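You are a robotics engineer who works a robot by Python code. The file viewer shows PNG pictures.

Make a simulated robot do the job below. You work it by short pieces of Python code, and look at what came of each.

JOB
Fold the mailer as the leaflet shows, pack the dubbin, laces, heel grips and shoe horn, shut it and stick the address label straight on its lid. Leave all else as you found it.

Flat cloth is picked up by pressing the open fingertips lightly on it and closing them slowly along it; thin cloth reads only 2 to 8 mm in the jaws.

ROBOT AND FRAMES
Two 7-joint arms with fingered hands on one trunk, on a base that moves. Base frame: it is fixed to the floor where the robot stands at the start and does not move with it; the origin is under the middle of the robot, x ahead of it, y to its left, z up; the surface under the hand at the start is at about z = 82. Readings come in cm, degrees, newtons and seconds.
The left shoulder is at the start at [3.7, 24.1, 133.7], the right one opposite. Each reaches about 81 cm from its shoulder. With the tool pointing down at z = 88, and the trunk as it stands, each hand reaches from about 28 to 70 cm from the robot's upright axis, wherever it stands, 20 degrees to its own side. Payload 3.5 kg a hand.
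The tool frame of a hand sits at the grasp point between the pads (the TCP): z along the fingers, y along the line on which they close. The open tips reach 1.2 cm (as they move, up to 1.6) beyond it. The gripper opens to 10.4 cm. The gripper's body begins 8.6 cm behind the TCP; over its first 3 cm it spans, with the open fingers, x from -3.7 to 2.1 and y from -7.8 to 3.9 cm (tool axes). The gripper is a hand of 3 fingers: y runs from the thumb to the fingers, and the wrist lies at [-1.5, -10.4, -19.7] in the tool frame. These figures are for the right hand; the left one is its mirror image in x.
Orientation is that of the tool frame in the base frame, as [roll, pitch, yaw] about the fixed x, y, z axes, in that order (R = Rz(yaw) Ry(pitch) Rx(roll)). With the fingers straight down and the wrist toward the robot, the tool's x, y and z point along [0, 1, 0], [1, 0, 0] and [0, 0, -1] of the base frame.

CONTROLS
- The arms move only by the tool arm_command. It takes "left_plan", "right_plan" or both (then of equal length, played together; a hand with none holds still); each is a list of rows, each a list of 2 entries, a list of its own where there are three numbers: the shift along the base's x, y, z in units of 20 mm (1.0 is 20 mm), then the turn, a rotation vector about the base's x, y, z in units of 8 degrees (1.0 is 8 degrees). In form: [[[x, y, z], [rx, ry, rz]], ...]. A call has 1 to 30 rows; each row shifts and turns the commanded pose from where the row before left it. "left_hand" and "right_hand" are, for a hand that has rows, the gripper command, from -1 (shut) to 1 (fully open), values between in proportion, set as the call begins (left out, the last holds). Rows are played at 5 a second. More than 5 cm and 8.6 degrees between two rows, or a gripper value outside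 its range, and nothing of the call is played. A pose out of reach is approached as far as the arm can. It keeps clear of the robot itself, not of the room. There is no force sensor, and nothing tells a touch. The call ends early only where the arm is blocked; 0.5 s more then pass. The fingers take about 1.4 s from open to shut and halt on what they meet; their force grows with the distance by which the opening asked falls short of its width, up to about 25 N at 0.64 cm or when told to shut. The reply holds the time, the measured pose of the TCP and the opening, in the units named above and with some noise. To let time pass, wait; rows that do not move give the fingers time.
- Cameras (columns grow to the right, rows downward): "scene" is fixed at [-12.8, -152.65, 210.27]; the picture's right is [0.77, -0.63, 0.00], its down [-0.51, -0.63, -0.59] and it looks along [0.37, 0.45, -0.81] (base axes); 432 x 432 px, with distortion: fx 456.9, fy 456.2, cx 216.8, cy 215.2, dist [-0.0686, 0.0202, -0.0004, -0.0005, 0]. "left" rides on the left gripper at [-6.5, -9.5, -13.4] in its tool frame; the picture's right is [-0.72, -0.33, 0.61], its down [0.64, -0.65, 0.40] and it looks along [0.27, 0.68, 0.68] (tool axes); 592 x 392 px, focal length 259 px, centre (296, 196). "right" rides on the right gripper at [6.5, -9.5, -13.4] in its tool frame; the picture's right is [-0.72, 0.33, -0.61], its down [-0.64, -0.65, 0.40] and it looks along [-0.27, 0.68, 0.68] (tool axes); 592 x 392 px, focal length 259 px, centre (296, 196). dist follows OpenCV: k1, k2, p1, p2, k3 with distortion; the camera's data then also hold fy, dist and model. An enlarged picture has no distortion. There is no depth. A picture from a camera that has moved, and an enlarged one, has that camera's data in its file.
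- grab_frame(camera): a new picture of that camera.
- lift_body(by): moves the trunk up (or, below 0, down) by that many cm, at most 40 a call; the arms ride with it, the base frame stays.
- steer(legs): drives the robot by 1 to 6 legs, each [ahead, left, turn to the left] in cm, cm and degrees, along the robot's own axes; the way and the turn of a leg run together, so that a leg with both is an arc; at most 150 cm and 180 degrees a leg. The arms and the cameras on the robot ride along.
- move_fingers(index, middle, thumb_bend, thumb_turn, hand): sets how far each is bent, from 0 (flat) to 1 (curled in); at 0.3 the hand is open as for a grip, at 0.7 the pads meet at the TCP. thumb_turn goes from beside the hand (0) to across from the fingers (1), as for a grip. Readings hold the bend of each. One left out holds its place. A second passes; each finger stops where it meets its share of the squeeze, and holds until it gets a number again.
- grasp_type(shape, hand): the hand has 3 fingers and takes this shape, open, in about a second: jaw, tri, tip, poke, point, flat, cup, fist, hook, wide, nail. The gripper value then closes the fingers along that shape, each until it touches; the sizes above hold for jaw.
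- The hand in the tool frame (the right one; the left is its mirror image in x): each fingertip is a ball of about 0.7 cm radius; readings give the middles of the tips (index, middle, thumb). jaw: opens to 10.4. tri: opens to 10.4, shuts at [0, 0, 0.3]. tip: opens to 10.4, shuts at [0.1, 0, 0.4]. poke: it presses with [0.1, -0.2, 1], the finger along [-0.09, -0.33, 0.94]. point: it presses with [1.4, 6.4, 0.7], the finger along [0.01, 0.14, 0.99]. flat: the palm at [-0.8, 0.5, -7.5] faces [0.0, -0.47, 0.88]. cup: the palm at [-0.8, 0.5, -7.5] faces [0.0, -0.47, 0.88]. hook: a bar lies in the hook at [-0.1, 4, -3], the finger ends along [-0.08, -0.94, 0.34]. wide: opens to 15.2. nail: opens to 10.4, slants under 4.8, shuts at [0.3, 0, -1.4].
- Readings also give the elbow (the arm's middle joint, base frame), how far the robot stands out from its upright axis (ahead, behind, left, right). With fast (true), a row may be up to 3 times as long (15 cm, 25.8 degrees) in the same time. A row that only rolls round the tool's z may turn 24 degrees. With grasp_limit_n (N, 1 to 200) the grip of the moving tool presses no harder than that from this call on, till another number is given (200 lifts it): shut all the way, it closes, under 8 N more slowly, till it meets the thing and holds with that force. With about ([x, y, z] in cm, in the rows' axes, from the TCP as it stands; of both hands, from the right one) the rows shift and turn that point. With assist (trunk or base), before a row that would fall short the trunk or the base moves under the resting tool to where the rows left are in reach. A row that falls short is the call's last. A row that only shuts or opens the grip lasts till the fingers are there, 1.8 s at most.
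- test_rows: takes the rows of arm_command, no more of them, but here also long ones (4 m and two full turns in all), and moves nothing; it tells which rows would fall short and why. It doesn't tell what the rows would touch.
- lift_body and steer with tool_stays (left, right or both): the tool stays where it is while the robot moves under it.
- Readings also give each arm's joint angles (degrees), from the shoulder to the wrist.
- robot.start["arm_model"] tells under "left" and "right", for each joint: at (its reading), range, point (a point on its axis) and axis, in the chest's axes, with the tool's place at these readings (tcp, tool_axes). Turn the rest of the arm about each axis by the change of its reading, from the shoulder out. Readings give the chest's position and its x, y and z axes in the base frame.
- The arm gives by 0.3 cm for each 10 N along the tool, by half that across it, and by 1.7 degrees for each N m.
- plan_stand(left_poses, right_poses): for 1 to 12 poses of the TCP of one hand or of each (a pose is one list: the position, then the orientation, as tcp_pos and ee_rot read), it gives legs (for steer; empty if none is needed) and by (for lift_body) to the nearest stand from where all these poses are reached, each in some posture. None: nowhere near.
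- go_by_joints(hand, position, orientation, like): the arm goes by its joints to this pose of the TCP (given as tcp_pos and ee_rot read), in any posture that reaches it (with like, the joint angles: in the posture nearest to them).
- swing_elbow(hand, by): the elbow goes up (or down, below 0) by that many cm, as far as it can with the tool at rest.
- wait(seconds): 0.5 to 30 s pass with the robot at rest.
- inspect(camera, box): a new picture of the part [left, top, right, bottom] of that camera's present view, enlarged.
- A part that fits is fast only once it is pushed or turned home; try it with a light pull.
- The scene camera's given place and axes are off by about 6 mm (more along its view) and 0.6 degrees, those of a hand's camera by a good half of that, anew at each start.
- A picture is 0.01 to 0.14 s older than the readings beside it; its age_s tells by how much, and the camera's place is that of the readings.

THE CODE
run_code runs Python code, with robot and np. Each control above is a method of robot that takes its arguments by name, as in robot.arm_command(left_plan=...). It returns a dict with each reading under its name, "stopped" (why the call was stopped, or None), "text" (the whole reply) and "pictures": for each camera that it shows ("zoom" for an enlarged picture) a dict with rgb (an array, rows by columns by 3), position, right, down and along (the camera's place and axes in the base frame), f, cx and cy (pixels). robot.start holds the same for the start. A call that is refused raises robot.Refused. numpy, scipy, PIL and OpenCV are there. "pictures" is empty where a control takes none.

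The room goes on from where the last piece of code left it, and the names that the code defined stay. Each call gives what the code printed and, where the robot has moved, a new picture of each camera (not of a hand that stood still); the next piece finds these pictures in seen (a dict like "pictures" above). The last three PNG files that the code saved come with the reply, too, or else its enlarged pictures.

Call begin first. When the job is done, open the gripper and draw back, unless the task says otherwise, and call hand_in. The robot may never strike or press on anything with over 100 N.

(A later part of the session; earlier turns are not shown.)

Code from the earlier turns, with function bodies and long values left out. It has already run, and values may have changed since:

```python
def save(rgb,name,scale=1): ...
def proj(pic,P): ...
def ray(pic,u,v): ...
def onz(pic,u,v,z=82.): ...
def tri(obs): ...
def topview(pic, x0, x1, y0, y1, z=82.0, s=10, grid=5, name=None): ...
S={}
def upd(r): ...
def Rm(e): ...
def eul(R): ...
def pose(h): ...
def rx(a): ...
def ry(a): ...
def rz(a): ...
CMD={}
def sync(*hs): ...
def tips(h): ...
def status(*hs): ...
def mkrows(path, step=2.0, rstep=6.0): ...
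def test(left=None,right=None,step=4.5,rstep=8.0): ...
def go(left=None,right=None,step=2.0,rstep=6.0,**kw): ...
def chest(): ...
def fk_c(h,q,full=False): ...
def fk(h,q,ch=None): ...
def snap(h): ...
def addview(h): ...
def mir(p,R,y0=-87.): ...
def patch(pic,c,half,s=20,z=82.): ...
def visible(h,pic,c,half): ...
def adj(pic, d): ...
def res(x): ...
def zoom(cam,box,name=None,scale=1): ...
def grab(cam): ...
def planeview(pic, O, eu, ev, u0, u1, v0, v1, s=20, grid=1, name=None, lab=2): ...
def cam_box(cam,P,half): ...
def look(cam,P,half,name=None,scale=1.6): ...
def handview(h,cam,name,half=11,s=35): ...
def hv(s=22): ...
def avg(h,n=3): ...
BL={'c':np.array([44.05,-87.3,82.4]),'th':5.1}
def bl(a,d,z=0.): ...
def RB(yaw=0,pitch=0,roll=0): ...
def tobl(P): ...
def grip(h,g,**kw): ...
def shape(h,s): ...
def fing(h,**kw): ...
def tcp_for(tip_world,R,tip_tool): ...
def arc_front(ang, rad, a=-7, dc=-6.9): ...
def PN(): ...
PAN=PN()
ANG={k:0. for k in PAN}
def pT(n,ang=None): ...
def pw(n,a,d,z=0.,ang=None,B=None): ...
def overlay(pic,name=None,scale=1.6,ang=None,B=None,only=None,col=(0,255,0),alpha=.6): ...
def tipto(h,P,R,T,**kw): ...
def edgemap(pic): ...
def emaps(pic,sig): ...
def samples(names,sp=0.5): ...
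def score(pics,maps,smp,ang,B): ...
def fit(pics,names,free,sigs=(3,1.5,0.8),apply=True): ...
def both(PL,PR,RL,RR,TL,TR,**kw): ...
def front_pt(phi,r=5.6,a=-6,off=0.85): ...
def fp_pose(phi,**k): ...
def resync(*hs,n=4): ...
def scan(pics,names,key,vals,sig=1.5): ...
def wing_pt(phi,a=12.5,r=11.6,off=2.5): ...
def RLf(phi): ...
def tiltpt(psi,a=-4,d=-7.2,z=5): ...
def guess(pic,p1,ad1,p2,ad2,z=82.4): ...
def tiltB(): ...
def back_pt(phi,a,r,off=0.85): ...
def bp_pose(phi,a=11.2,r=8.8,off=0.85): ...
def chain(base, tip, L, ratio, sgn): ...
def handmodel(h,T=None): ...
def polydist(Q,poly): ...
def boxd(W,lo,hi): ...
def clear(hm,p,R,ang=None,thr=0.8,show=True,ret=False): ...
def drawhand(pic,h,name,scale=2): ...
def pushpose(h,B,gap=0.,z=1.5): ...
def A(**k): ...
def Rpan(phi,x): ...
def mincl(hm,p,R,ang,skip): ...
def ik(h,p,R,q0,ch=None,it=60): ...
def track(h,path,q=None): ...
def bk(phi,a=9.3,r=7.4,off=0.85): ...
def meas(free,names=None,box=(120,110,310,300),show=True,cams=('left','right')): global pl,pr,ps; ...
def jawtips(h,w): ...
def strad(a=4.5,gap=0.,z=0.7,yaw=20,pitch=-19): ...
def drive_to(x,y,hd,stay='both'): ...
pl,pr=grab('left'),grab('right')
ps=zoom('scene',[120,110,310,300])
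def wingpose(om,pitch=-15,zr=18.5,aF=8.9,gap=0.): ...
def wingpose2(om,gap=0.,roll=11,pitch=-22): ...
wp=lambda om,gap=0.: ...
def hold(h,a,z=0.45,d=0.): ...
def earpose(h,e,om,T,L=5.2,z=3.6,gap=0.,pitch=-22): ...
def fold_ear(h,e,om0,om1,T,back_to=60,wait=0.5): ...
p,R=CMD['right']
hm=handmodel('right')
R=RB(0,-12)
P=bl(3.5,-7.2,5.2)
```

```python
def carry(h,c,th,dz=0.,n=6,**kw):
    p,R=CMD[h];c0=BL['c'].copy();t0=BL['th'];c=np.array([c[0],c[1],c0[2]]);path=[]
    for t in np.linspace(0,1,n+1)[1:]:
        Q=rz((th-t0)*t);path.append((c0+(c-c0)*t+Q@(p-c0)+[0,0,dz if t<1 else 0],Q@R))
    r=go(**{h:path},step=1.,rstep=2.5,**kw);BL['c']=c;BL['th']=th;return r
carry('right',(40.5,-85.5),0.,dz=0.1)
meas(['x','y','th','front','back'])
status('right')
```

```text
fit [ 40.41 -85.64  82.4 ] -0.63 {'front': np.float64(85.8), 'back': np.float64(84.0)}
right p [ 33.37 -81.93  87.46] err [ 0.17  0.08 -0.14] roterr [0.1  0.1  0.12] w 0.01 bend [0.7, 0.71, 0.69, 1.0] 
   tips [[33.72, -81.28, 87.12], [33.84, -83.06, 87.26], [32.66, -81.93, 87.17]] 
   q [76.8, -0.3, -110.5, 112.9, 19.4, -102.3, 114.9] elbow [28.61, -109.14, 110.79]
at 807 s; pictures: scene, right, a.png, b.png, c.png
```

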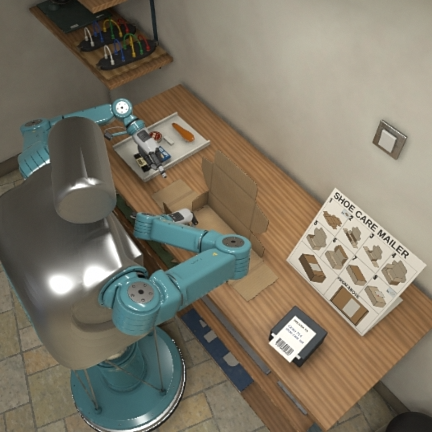

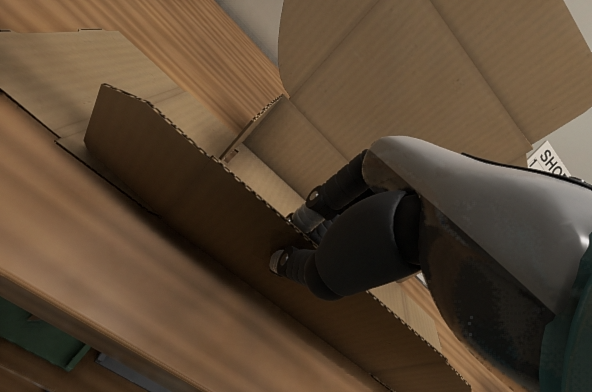

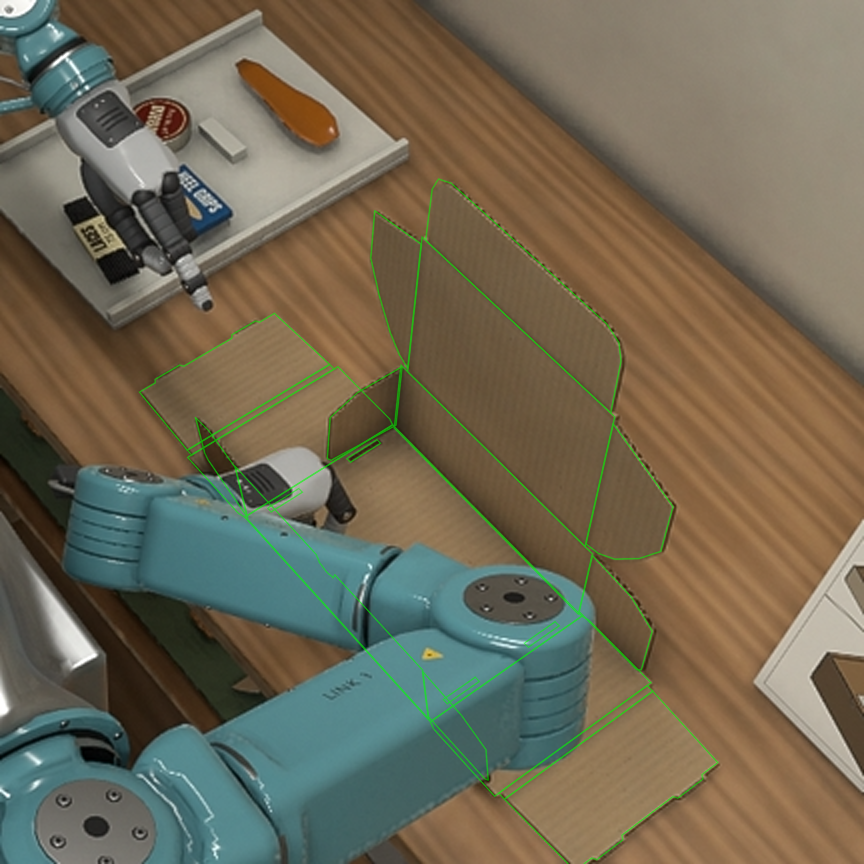

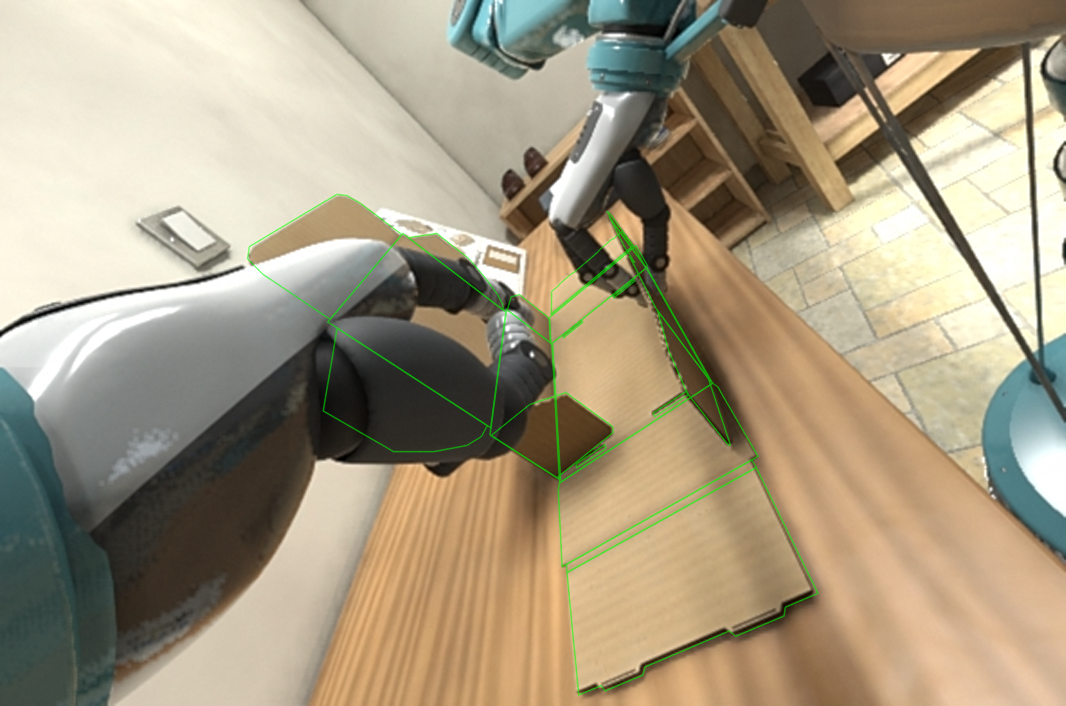

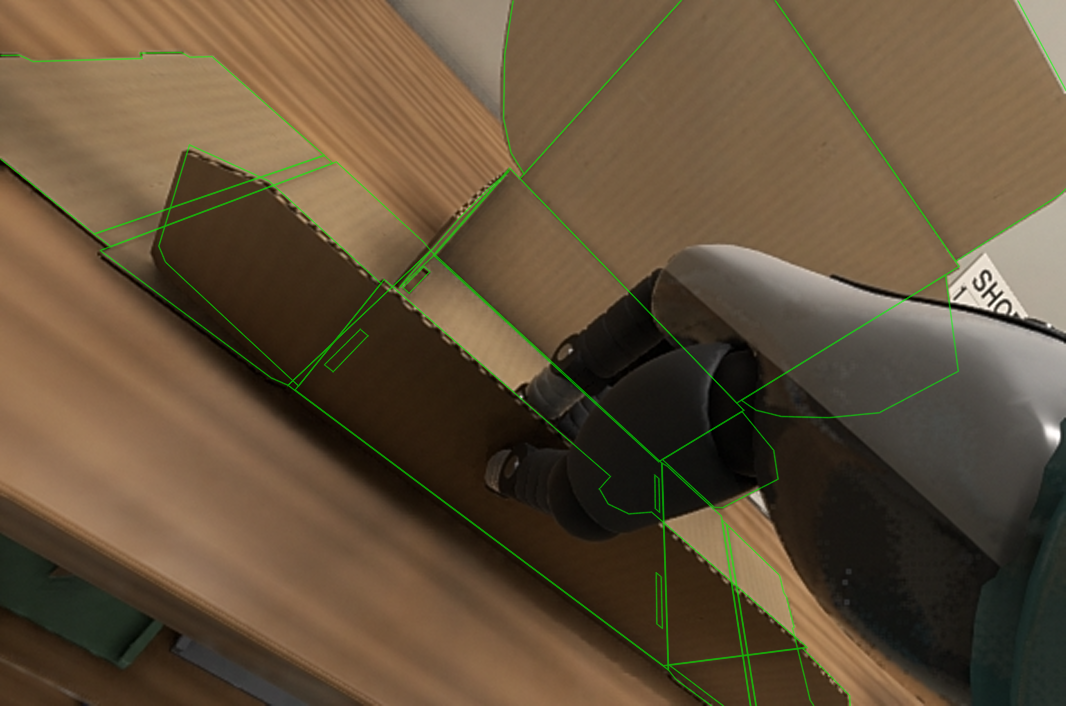

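```python
TPl=np.array(S['left_fingertips']);print(TPl)
hl=handmodel('left');hr=handmodel('right')
def handgap(pl_,Rl,pr_,Rr,hl,hr):
    A_=pl_+hl[0]@Rl.T;B_=pr_+hr[0]@Rr.T
    D=np.linalg.norm(A_[:,None]-B_[None],axis=2)-hl[1][:,None]-hr[1][None]
    i,j=np.unravel_index(D.argmin(),D.shape);return round(D.min(),2),hl[2][i],hr[2][j]
for om in [4,30,60,90,110,124]:
    p,R=earpose('left','feL',om,TPl,L=5.4,z=2.4)
    print(om,p.round(1),clear(hl,p,R,A(feL=om)),handgap(p,R,*CMD['right'],hl,hr))
print(test(left=[earpose('left','feL',om,TPl,L=5.4,z=2.4) for om in [4,60,124]]))
```

```text
[[-1.49  6.13 -0.03]
 [ 0.95 -0.75 -5.75]
 [-1.65  3.12 -2.72]]
4 [ 32.7 -63.3  82.4] feL-i1:-0.2 feL-i2:-0.1 feL-itip:0.01 feL-i0:0.66 (np.float64(11.11), 'i2', 'itip')
30 [ 35.6 -63.7  82.5] feL-itip:0.01 feL-i2:0.01 feL-i1:0.05 (np.float64(10.8), 'i2', 'itip')
60 [ 38.3 -65.4  82.7] feL-itip:0.01 feL-i2:0.06 feL-i1:0.31 (np.float64(9.7), 'i2', 'itip')
90 [ 39.8 -68.1  82.8] feL-itip:0.01 feL-i2:0.1 feL-i1:0.5 (np.float64(7.9), 'i2', 'itip')
110 [ 39.9 -70.   82.8] feL-itip:0.01 feL-i2:0.12 feL-i1:0.55 (np.float64(6.37), 'i2', 'itip')
124 [ 39.7 -71.3  82.8] feL-itip:0.01 feL-i2:0.12 feL-i1:0.55 (np.float64(5.18), 'i2', 'i2')
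every row is in reach
left fingertips at the last pose, as now bent (base frame): [[38.3, -77.1, 85.2], [40.8, -68.6, 87.9], [38.0, -73.2, 86.5]]
at 807 s; pictures: scene
```

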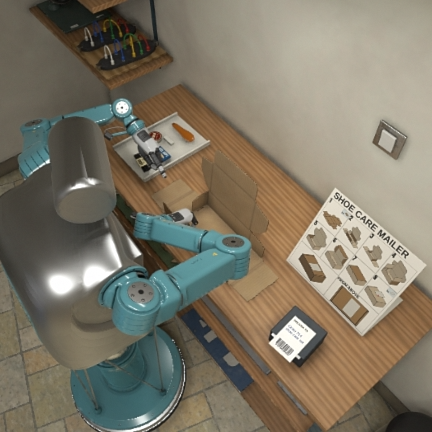

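```python
def earpose2(h,e,om,T,L=5.4,z=2.4,gap=0.,pitch=-22,lean=10):
    s=1 if h=='left' else -1;sd=1 if e[0]=='b' else -1
    P=pw(e,s*(11+L),sd*(7.1+z),-0.15-0.7-gap,A(**{e:om}))
    y=np.interp(om,[0,60,125],[-96,-88,-82] if sd>0 else [-72,-82,-90])
    ln=lean*np.interp(om,[0,90],[1,0])
    R=rz(BL['th'])@ry(sd*ln)@rz(-BL['th'])@RB(s*y,pitch);return tcp_for(P,R,T[0]),R
for om in [4,30,60,90,110,124]:
    p,R=earpose2('left','feL',om,TPl)
    print(om,p.round(1),clear(hl,p,R,A(feL=om)),handgap(p,R,*CMD['right'],hl,hr))
p,R=CMD['right'];go(right=(p+[0,0,-0.25],R))
p,R=earpose2('left','feL',2,TPl,gap=0.9)
go(left=[(p+[-1,4,8],R),(p+[-1,3,1],R),(p,R)],step=1.5)
go(left=[earpose2('left','feL',o,TPl) for o in np.arange(4,46,8.)],step=.7,rstep=3)
ANG['feL']=44
meas(['x','y','th','front','feL'])
status()
```

```text
4 [ 33.1 -63.3  82.4] feL-itip:0.01 feL-i2:0.06 feL-i1:0.19 (np.float64(11.12), 'i2', 'itip')
30 [ 35.8 -63.7  82.6] feL-itip:0.01 feL-i2:0.06 feL-i1:0.28 (np.float64(10.79), 'i2', 'itip')
60 [ 38.5 -65.4  82.8] feL-itip:0.01 feL-i2:0.08 feL-i1:0.38 (np.float64(9.69), 'i2', 'itip')
90 [ 39.8 -68.1  82.8] feL-itip:0.01 feL-i2:0.1 feL-i1:0.5 (np.float64(7.9), 'i2', 'itip')
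110 [ 39.9 -70.   82.8] feL-itip:0.01 feL-i2:0.12 feL-i1:0.55 (np.float64(6.37), 'i2', 'itip')
124 [ 39.7 -71.3  82.8] feL-itip:0.01 feL-i2:0.12 feL-i1:0.55 (np.float64(5.18), 'i2', 'i2')
fit [ 40.44 -85.73  82.4 ] -0.97 {'front': np.float64(86.1), 'feL': np.float64(45.8)}
left p [ 37.22 -64.29  82.85] err [0.05 0.04 0.17] roterr [-0.12 -0.2   0.01] w 9.6 bend [0.29, 1.0, 0.98, 0.88] 
   tips [[36.69, -70.22, 85.16], [37.19, -61.3, 87.91], [35.59, -66.41, 86.41]] 
   q [11.2, 53.9, -22.8, 97.6, 111.5, -54.5, -85.7] elbow [8.61, -39.01, 103.13]
right p [ 33.27 -81.85  87.49] err [0.07 0.16 0.14] roterr [ 0.1  -0.1   0.02] w 0.01 bend [0.7, 0.71, 0.69, 1.0] 
   tips [[33.65, -81.3, 87.15], [33.74, -82.98, 87.29], [32.56, -81.92, 87.07]] 
   q [76.9, -0.3, -110.3, 113.0, 19.4, -102.6, 114.8] elbow [28.76, -109.27, 110.28]
at 814 s; pictures: scene, left, a.png, b.png, c.png
```

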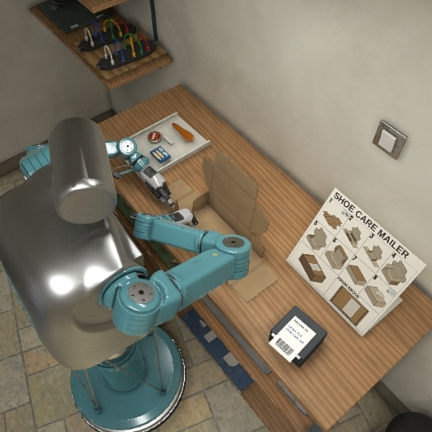

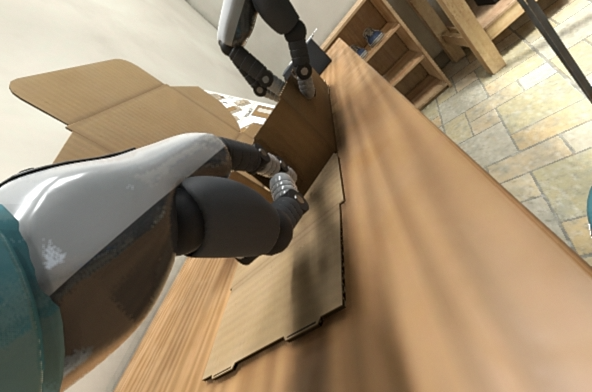

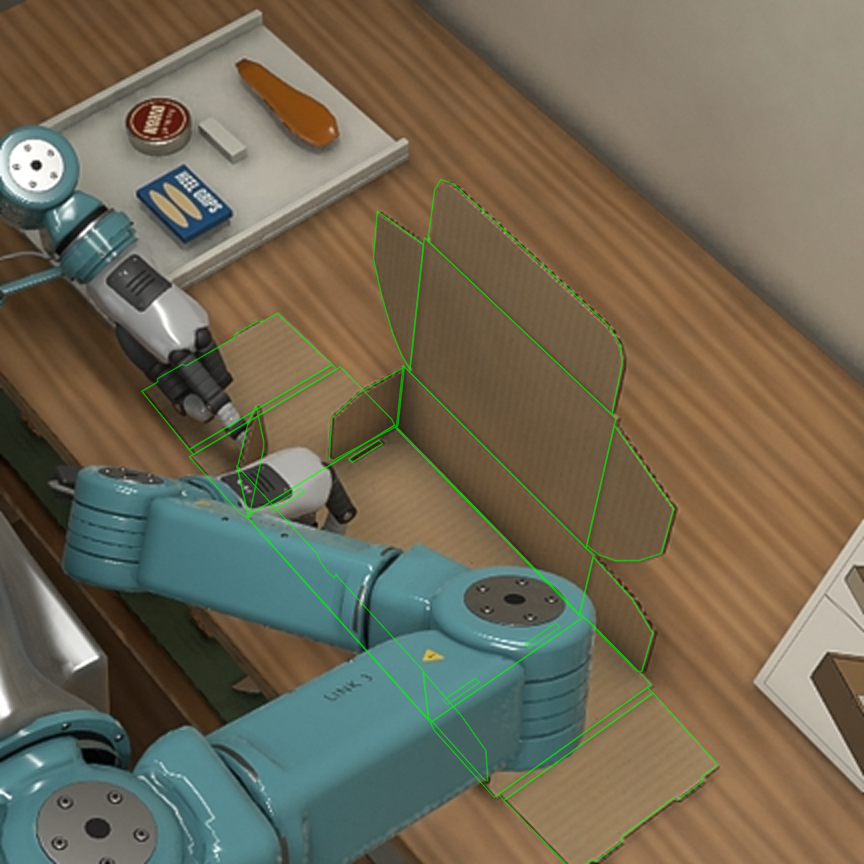

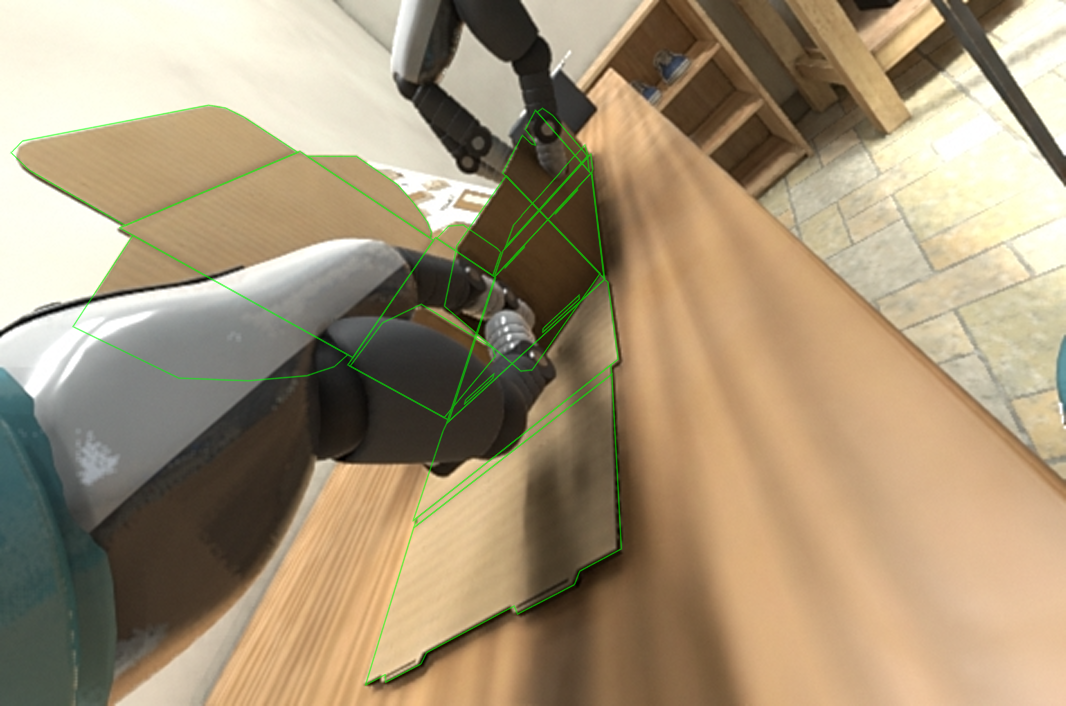

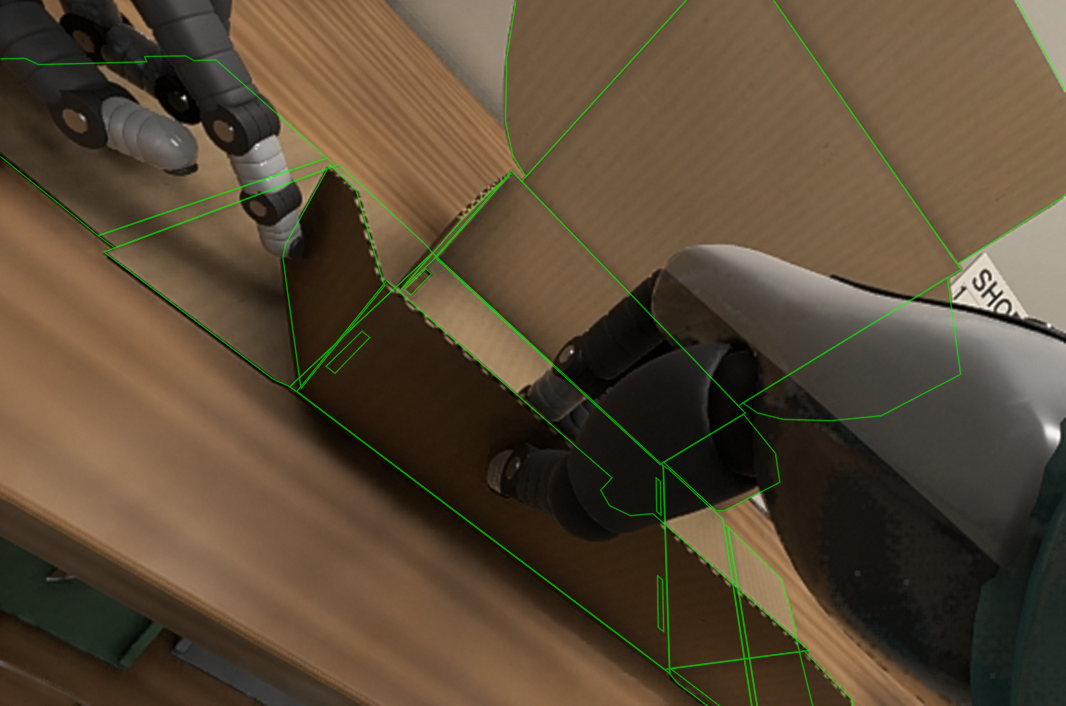

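```python
go(left=[earpose2('left','feL',o,TPl) for o in list(np.arange(52,118,8.))+[118]],step=.8,rstep=3)
upd(robot.wait(seconds=.5));pic=grab('right');save(pic['rgb'],'d.png',1.5)
go(left=[earpose2('left','feL',o,TPl) for o in np.arange(110,55,-8.)],step=1.2,rstep=5)
p,R=CMD['left'];go(left=(p+[0,5,5],R))
ANG['feL']=86
meas(['x','y','th','front','feL'],show=False)
overlay(ps,'a.png',2);overlay(pr,'c.png',1.8)
```

```text
fit [ 40.47 -85.73  82.4 ] -1.12 {'front': np.float64(85.4), 'feL': np.float64(88.3)}
at 821 s; pictures: scene, left, d.png, a.png, c.png
```

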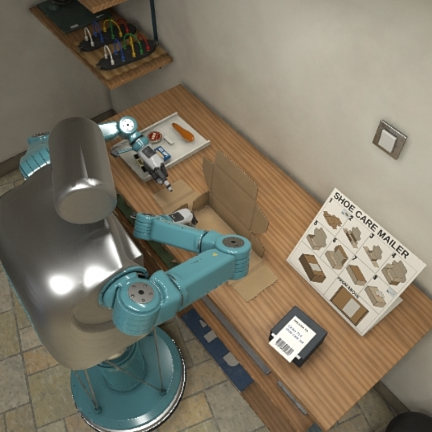

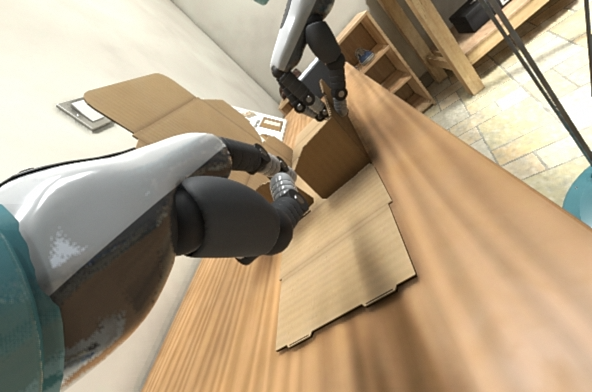

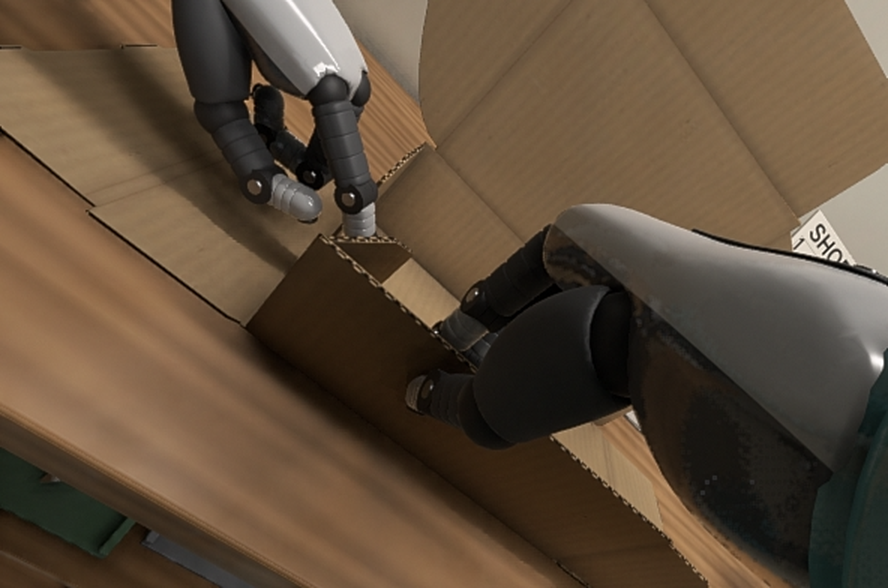

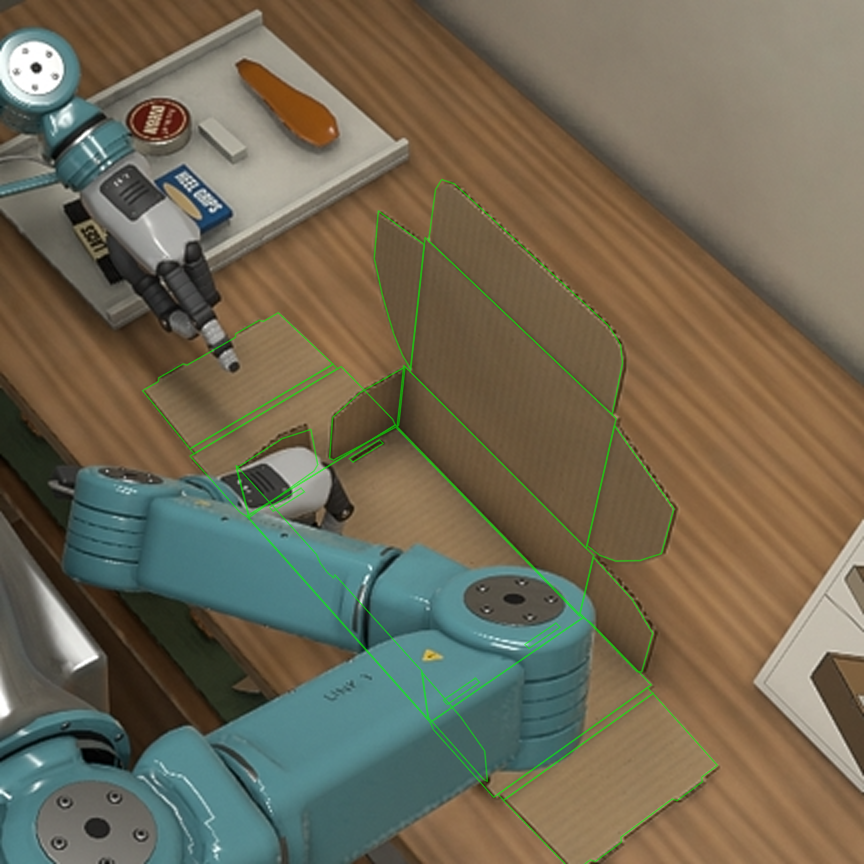

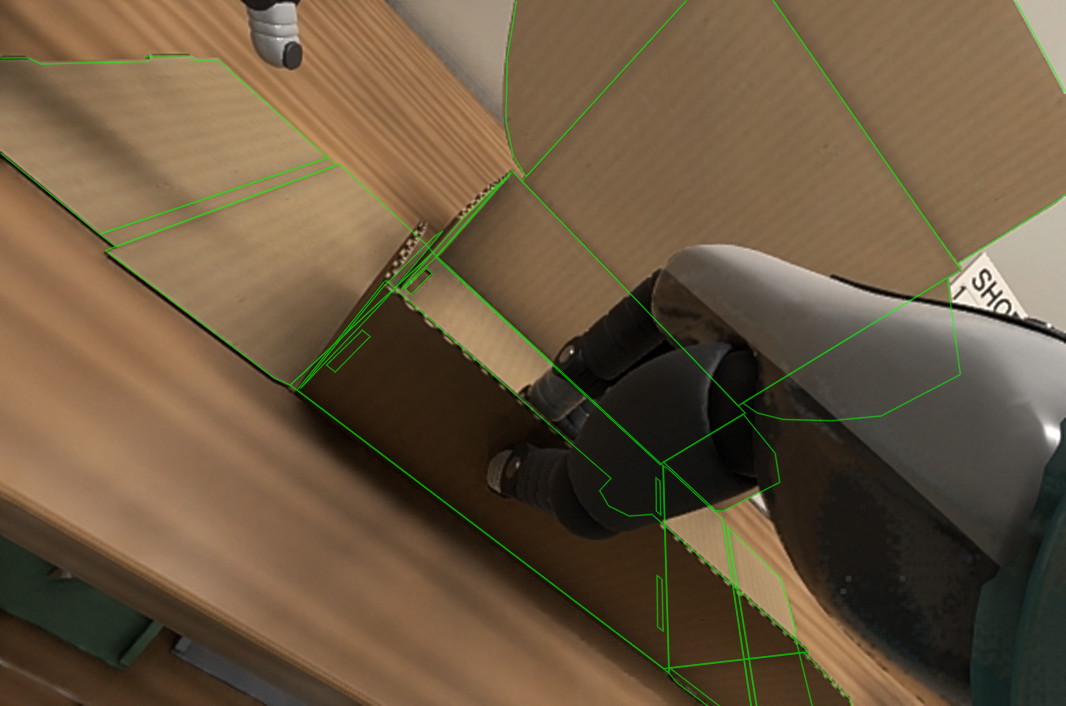

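```python
go(left=[earpose2('left','feL',o,TPl,gap=g) for o,g in [(80,1.5),(80,0.3)]],step=1.5)
go(left=[earpose2('left','feL',o,TPl) for o in list(np.arange(88,124,8.))+[124]],step=.8,rstep=3)
upd(robot.wait(seconds=.5))
go(left=[earpose2('left','feL',o,TPl) for o in np.arange(116,65,-8.)],step=1.2,rstep=5)
p,R=CMD['left'];go(left=(p+[0,6,8],R))
p,R=CMD['right'];go(right=(p+[0,0,0.25],R))
carry('right',(40.5,-82.0),0.,dz=0.1)
meas(['x','y','th','front','back'],show=False)
ANG['feL']=scan([pr,ps,pl],['feL'],'feL',np.arange(76,96,1.),sig=0.8)
overlay(ps,'a.png',2);overlay(pr,'c.png',1.8)
```

```text
fit [ 40.54 -82.05  82.4 ] 0.27 {'front': np.float64(85.2), 'back': np.float64(84.1)}
feL [(91.0, np.float64(102.5)), (92.0, np.float64(102.3)), (90.0, np.float64(101.9)), (89.0, np.float64(101.1))]
at 832 s; pictures: scene, right, left, a.png, c.png
```

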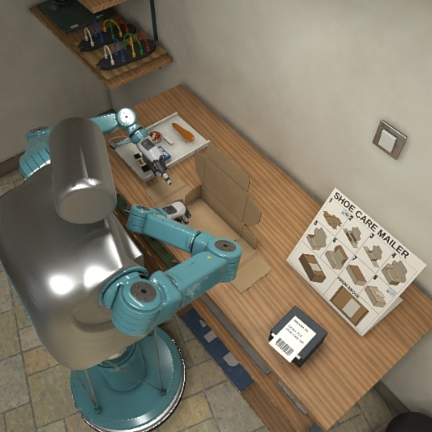

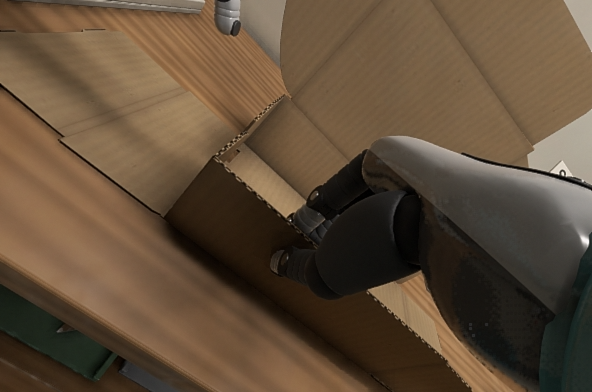

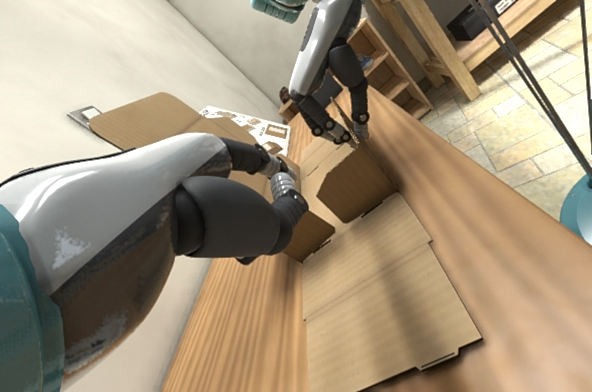

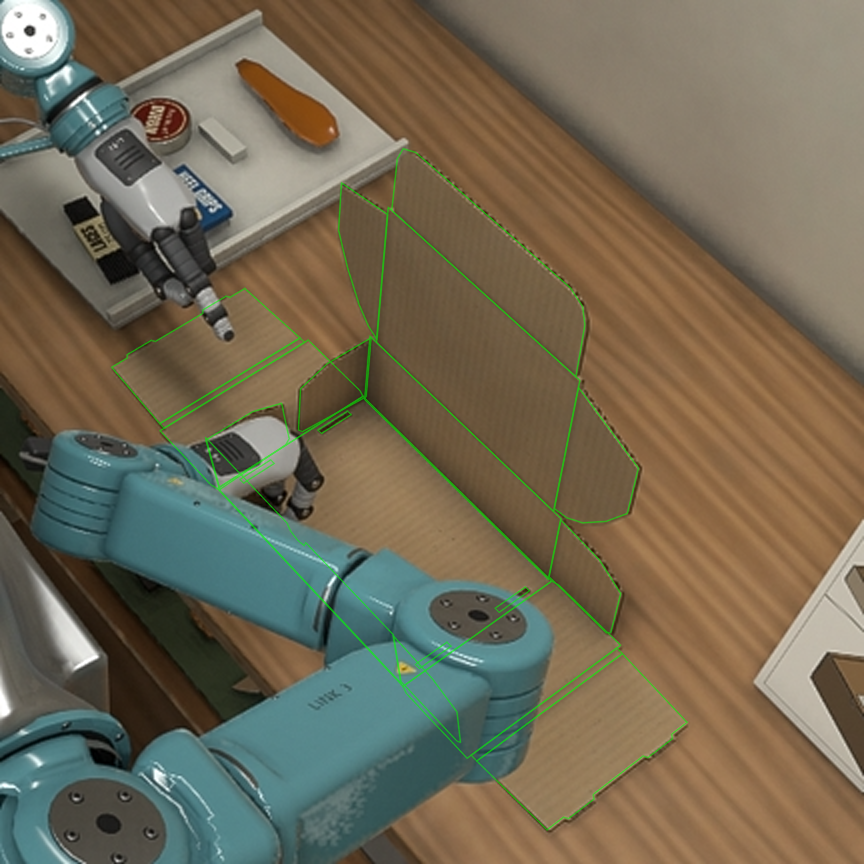

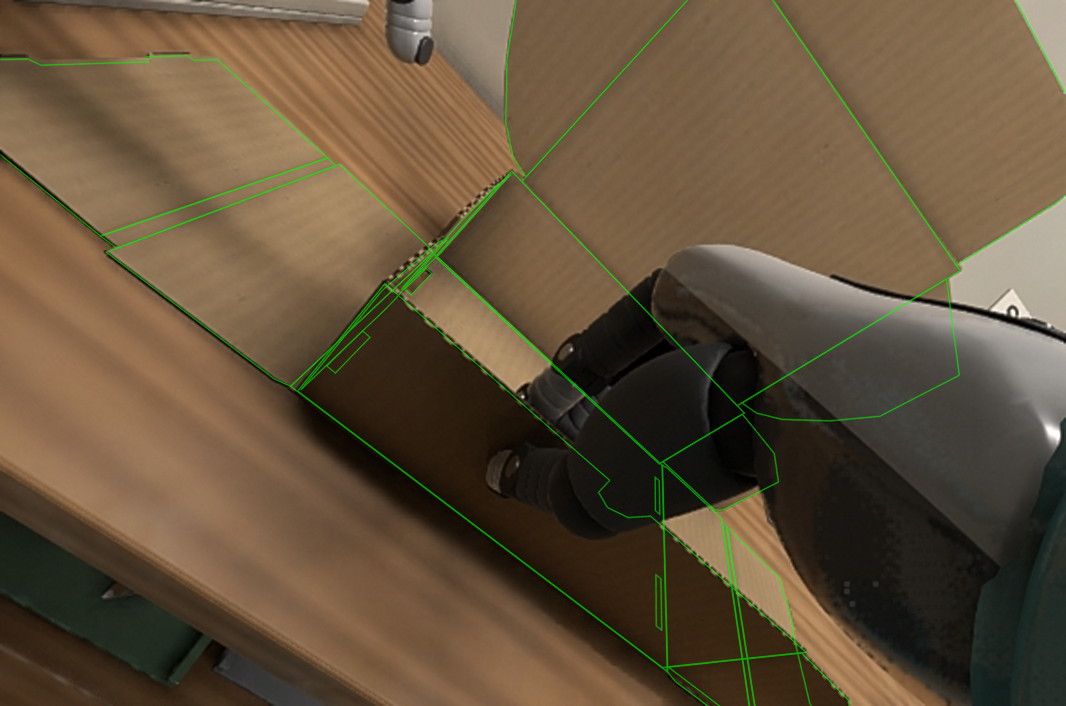

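```python
grip('right',-0.2);upd(robot.wait(seconds=1))
p,R=CMD['right'];go(right=(p+[0,0,9],R))
go(right=[(bl(-10,-5,16),RB(40,-15)),(bl(-22,-7,14),RB(75,-22))],step=3,rstep=7)
shape('right','point');upd(robot.wait(seconds=1.5))
shape('left','jaw')
R=RB(0,-12);P=bl(-3.5,-7.25,5.2)
p,R0=CMD['left']
print(test(left=[(p+[-2,0,4],R0),(bl(8,-7,16),RB(-40,-15)),(P+[0,0,8],R),(P,R)]))
go(left=[(p+[-2,0,4],R0),(bl(8,-7,16),RB(-40,-15)),(P+[0,0,8],R)],left_hand=-0.2,step=3,rstep=7)
meas(['x','y','th','front','back'])
status()
```

```text
left hand would fall short: row 6, 7, 8, 9, 10, 11, 12, 13 (row 6: joint 4 at its end (1 is at the shoulder); short by 0.3 cm and 1.0 degrees; another posture of the arm reaches the last pose; with assist the robot looks for a place from which the rows are in reach)
left fingertips at the last pose, as now bent (base frame): [[39.2, -86.3, 88.6], [39.0, -84.6, 88.5], [27.8, -85.9, 86.3]]
!! ['left hand out of reach, approached as far as the arm can: row 8 (row 8: joint 4 at its end (1 is at the shoulder); short by 0.7 cm and 2.0 degrees)']
fit [ 40.47 -82.2   82.4 ] 0.51 {'front': np.float64(83.7), 'back': np.float64(83.6)}
left p [ 34.15 -71.78  97.59] err [ 0.01  0.01 -0.01] roterr [ 0.   0.  -0.1] w 4.15 bend [0.54, 0.54, 0.54, 1.0] 
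   tips [[35.6, -74.23, 98.0], [36.82, -73.09, 97.96], [32.45, -69.82, 96.51]] 
   q [19.0, 64.7, -26.1, 143.9, 50.5, -50.9, 18.4] elbow [10.1, -35.78, 108.47]
right p [  33.65 -103.91   96.35] err [ 0.01  0.17 -0.05] roterr [-0.17  0.15  0.13] w 9.59 bend [0.29, 1.0, 0.99, 0.87] 
   tips [[33.92, -97.9, 98.69], [33.95, -106.81, 101.37], [32.45, -101.66, 100.04]] 
   q [88.2, 71.3, -102.8, 120.2, 131.3, -28.8, -65.9] elbow [10.92, -138.48, 119.31]
at 846 s; pictures: scene, right, left, a.png, b.png, c.png
```

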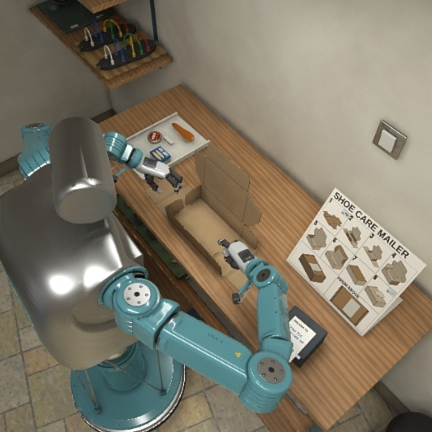

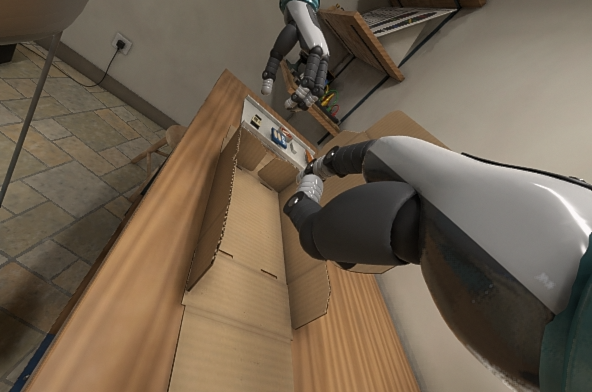

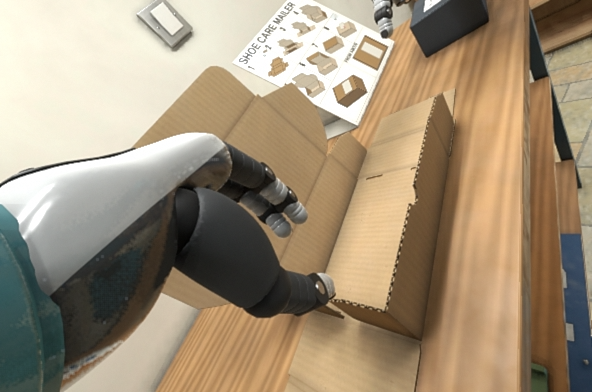

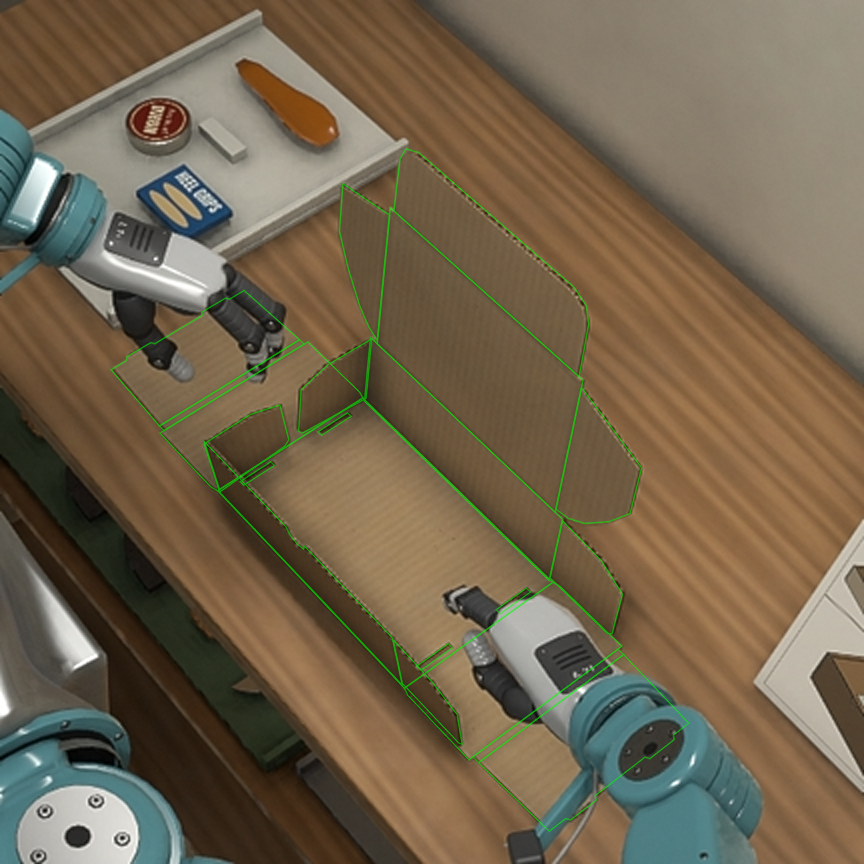

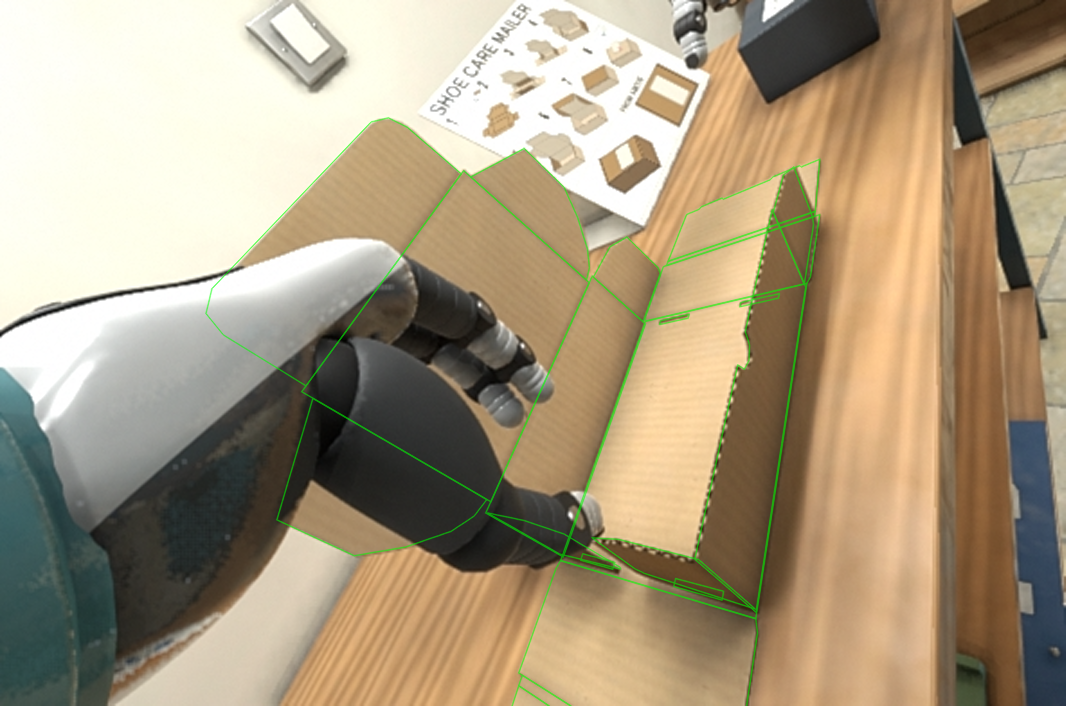

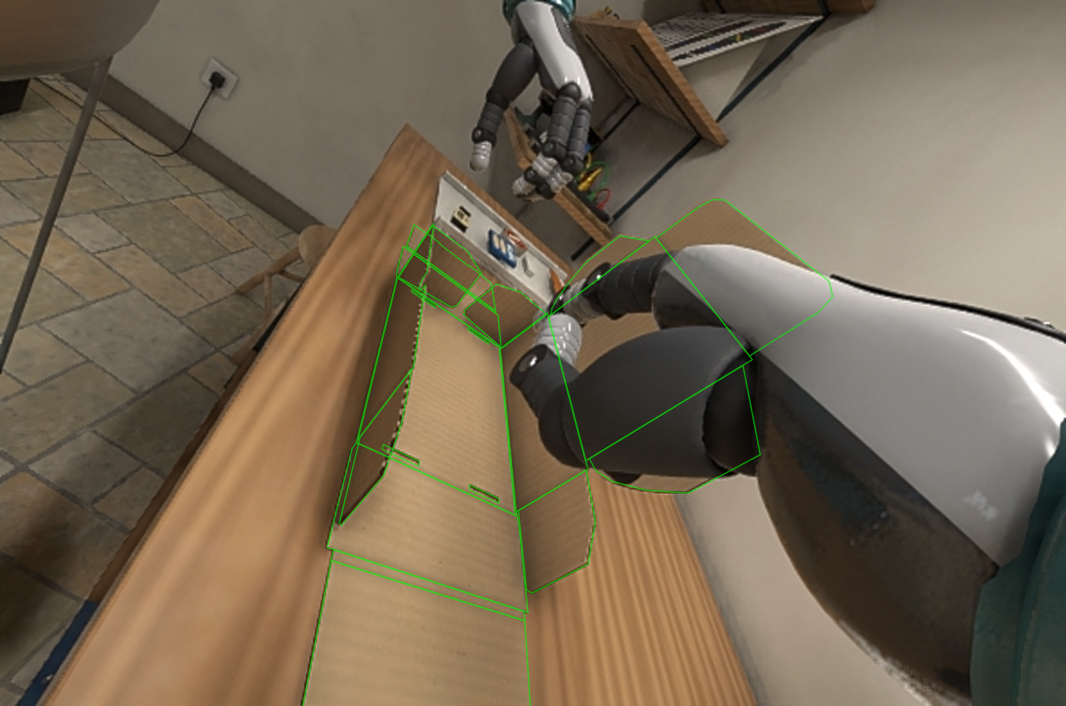

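```python
drive_to(-9.5,-83.5,0)
resync('left','right',n=2)
R=RB(0,-12);P=bl(-3.5,-7.7,5.2)
TPr=np.array(S['right_fingertips']);print(TPr)
print(test(left=[(P+[0,0,8],R),(P,R)]))
print(test(right=[earpose2('right','feR',om,TPr) for om in [0,60,124]]))
print(test(right=[earpose2('right','beR',om,TPr) for om in [0,60,124]]))
hr=handmodel('right');hl=handmodel('left')
for e in ['feR','beR']:
  for om in [0,30,60,90,110,124]:
    p,R_=earpose2('right',e,om,TPr)
    print(e,om,p.round(1),clear(hr,p,R_,A(**{e:om}),thr=1.5),handgap(P,R,p,R_,hl,hr))
```

```text
base [-9.38, -83.73, -0.1] chest [-5.25, -83.73, 121.83]
[[ 1.26  6.33  0.01]
 [-1.01 -0.67 -5.68]
 [ 1.73  3.11 -2.73]]
every row is in reach
left fingertips at the last pose, as now bent (base frame): [[35.7, -86.3, 87.8], [35.7, -84.6, 87.8], [30.2, -85.8, 86.8]]
every row is in reach
right fingertips at the last pose, as now bent (base frame): [[38.0, -90.9, 85.3], [40.4, -99.5, 87.9], [37.6, -94.9, 86.6]]
right hand would fall short: row 4, 5 (row 4: the arm is stretched; short by 1.8 cm and 2.0 degrees; another posture of the arm reaches the last pose; with assist the robot looks for a place from which the rows are in reach)
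right fingertips at the last pose, as now bent (base frame): [[43.0, -90.8, 85.3], [44.1, -99.6, 87.9], [42.1, -94.7, 86.6]]
feR 0 [  32.3 -104.7   82.2] feR-itip:0.01 feR-i2:0.06 feR-i1:0.19 feR-i0:1.1 TABLE-t2:1.44 (np.float64(11.74), 'itip', 'itip')
feR 30 [  35.5 -104.3   82.6] feR-itip:0.01 feR-i2:0.09 feR-i1:0.37 (np.float64(10.95), 'itip', 'itip')
feR 60 [  38.1 -102.6   82.9] feR-itip:0.01 feR-i2:0.12 feR-i1:0.52 (np.float64(9.38), 'itip', 'itip')
feR 90 [ 39.5 -99.9  82.9] feR-itip:0.01 feR-i2:0.15 feR-i1:0.67 (np.float64(7.19), 'itip', 'i2')
feR 110 [ 39.6 -98.   82.9] feR-itip:0.01 feR-i2:0.17 feR-i1:0.72 (np.float64(5.47), 'itip', 'i2')
feR 124 [ 39.4 -96.7  82.9] feR-itip:0.01 feR-i2:0.17 feR-i1:0.7 (np.float64(4.21), 'itip', 'i2')
beR 0 [  50.2 -104.2   82. ] LEAF-wrist:-1.18 LEAF-flange:-0.4 beR-itip:0.01 beR-i2:0.06 beR-i1:0.15 LEAF-palm:0.57 beR-i0:0.98 (np.float64(16.72), 'i2', 'itip')
beR 30 [  47.2 -104.    82.4] beR-itip:0.01 beR-i2:0.09 beR-i1:0.35 beR-i0:1.42 (np.float64(14.58), 'i2', 'itip')
beR 60 [  44.7 -102.5   82.8] beR-itip:0.01 beR-i2:0.12 beR-i1:0.52 (np.float64(11.87), 'i2', 'i2')
beR 90 [ 43.4 -99.9  83. ] beR-itip:0.01 beR-i2:0.15 beR-i1:0.67 (np.float64(9.11), 'i1', 'i1')
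beR 110 [ 43.3 -98.   83. ] beR-itip:0.01 beR-i2:0.16 beR-i1:0.72 (np.float64(7.74), 'i1', 'i1')
beR 124 [ 43.5 -96.8  82.9] beR-itip:0.01 beR-i2:0.16 beR-i1:0.7 (np.float64(7.23), 'i1', 'i1')
at 849 s; pictures: scene
```

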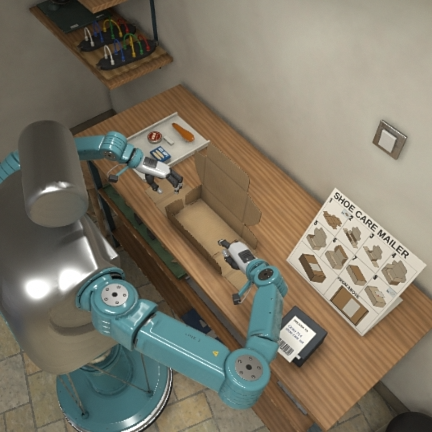

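```python
go(left=[(P+[0,0,8],R)],step=3,rstep=7)
go(left=[(P+[0,0,4],R),(P,R)],step=1.5)
grip('left',-1);upd(robot.wait(seconds=1.5))
p,R=CMD['left'];go(left=(p+[0,0,-0.2],R))
meas(['x','y','th','front','feR'])
status('left')
```

```text
fit [ 40.41 -82.04  82.4 ] 0.83 {'front': np.float64(84.0), 'feR': np.float64(0.1)}
left p [ 32.88 -85.75  87.53] err [0.08 0.02 0.13] roterr [ 0.   -0.2  -0.11] w 0.0 bend [0.71, 0.71, 0.69, 1.0] 
   tips [[33.28, -86.21, 87.28], [33.44, -84.73, 87.17], [32.24, -85.69, 87.19]] 
   q [31.9, 5.4, -65.1, 112.2, -19.7, -96.7, 61.6] elbow [10.8, -59.45, 94.79]
at 857 s; pictures: scene, left, a.png, b.png, c.png
```

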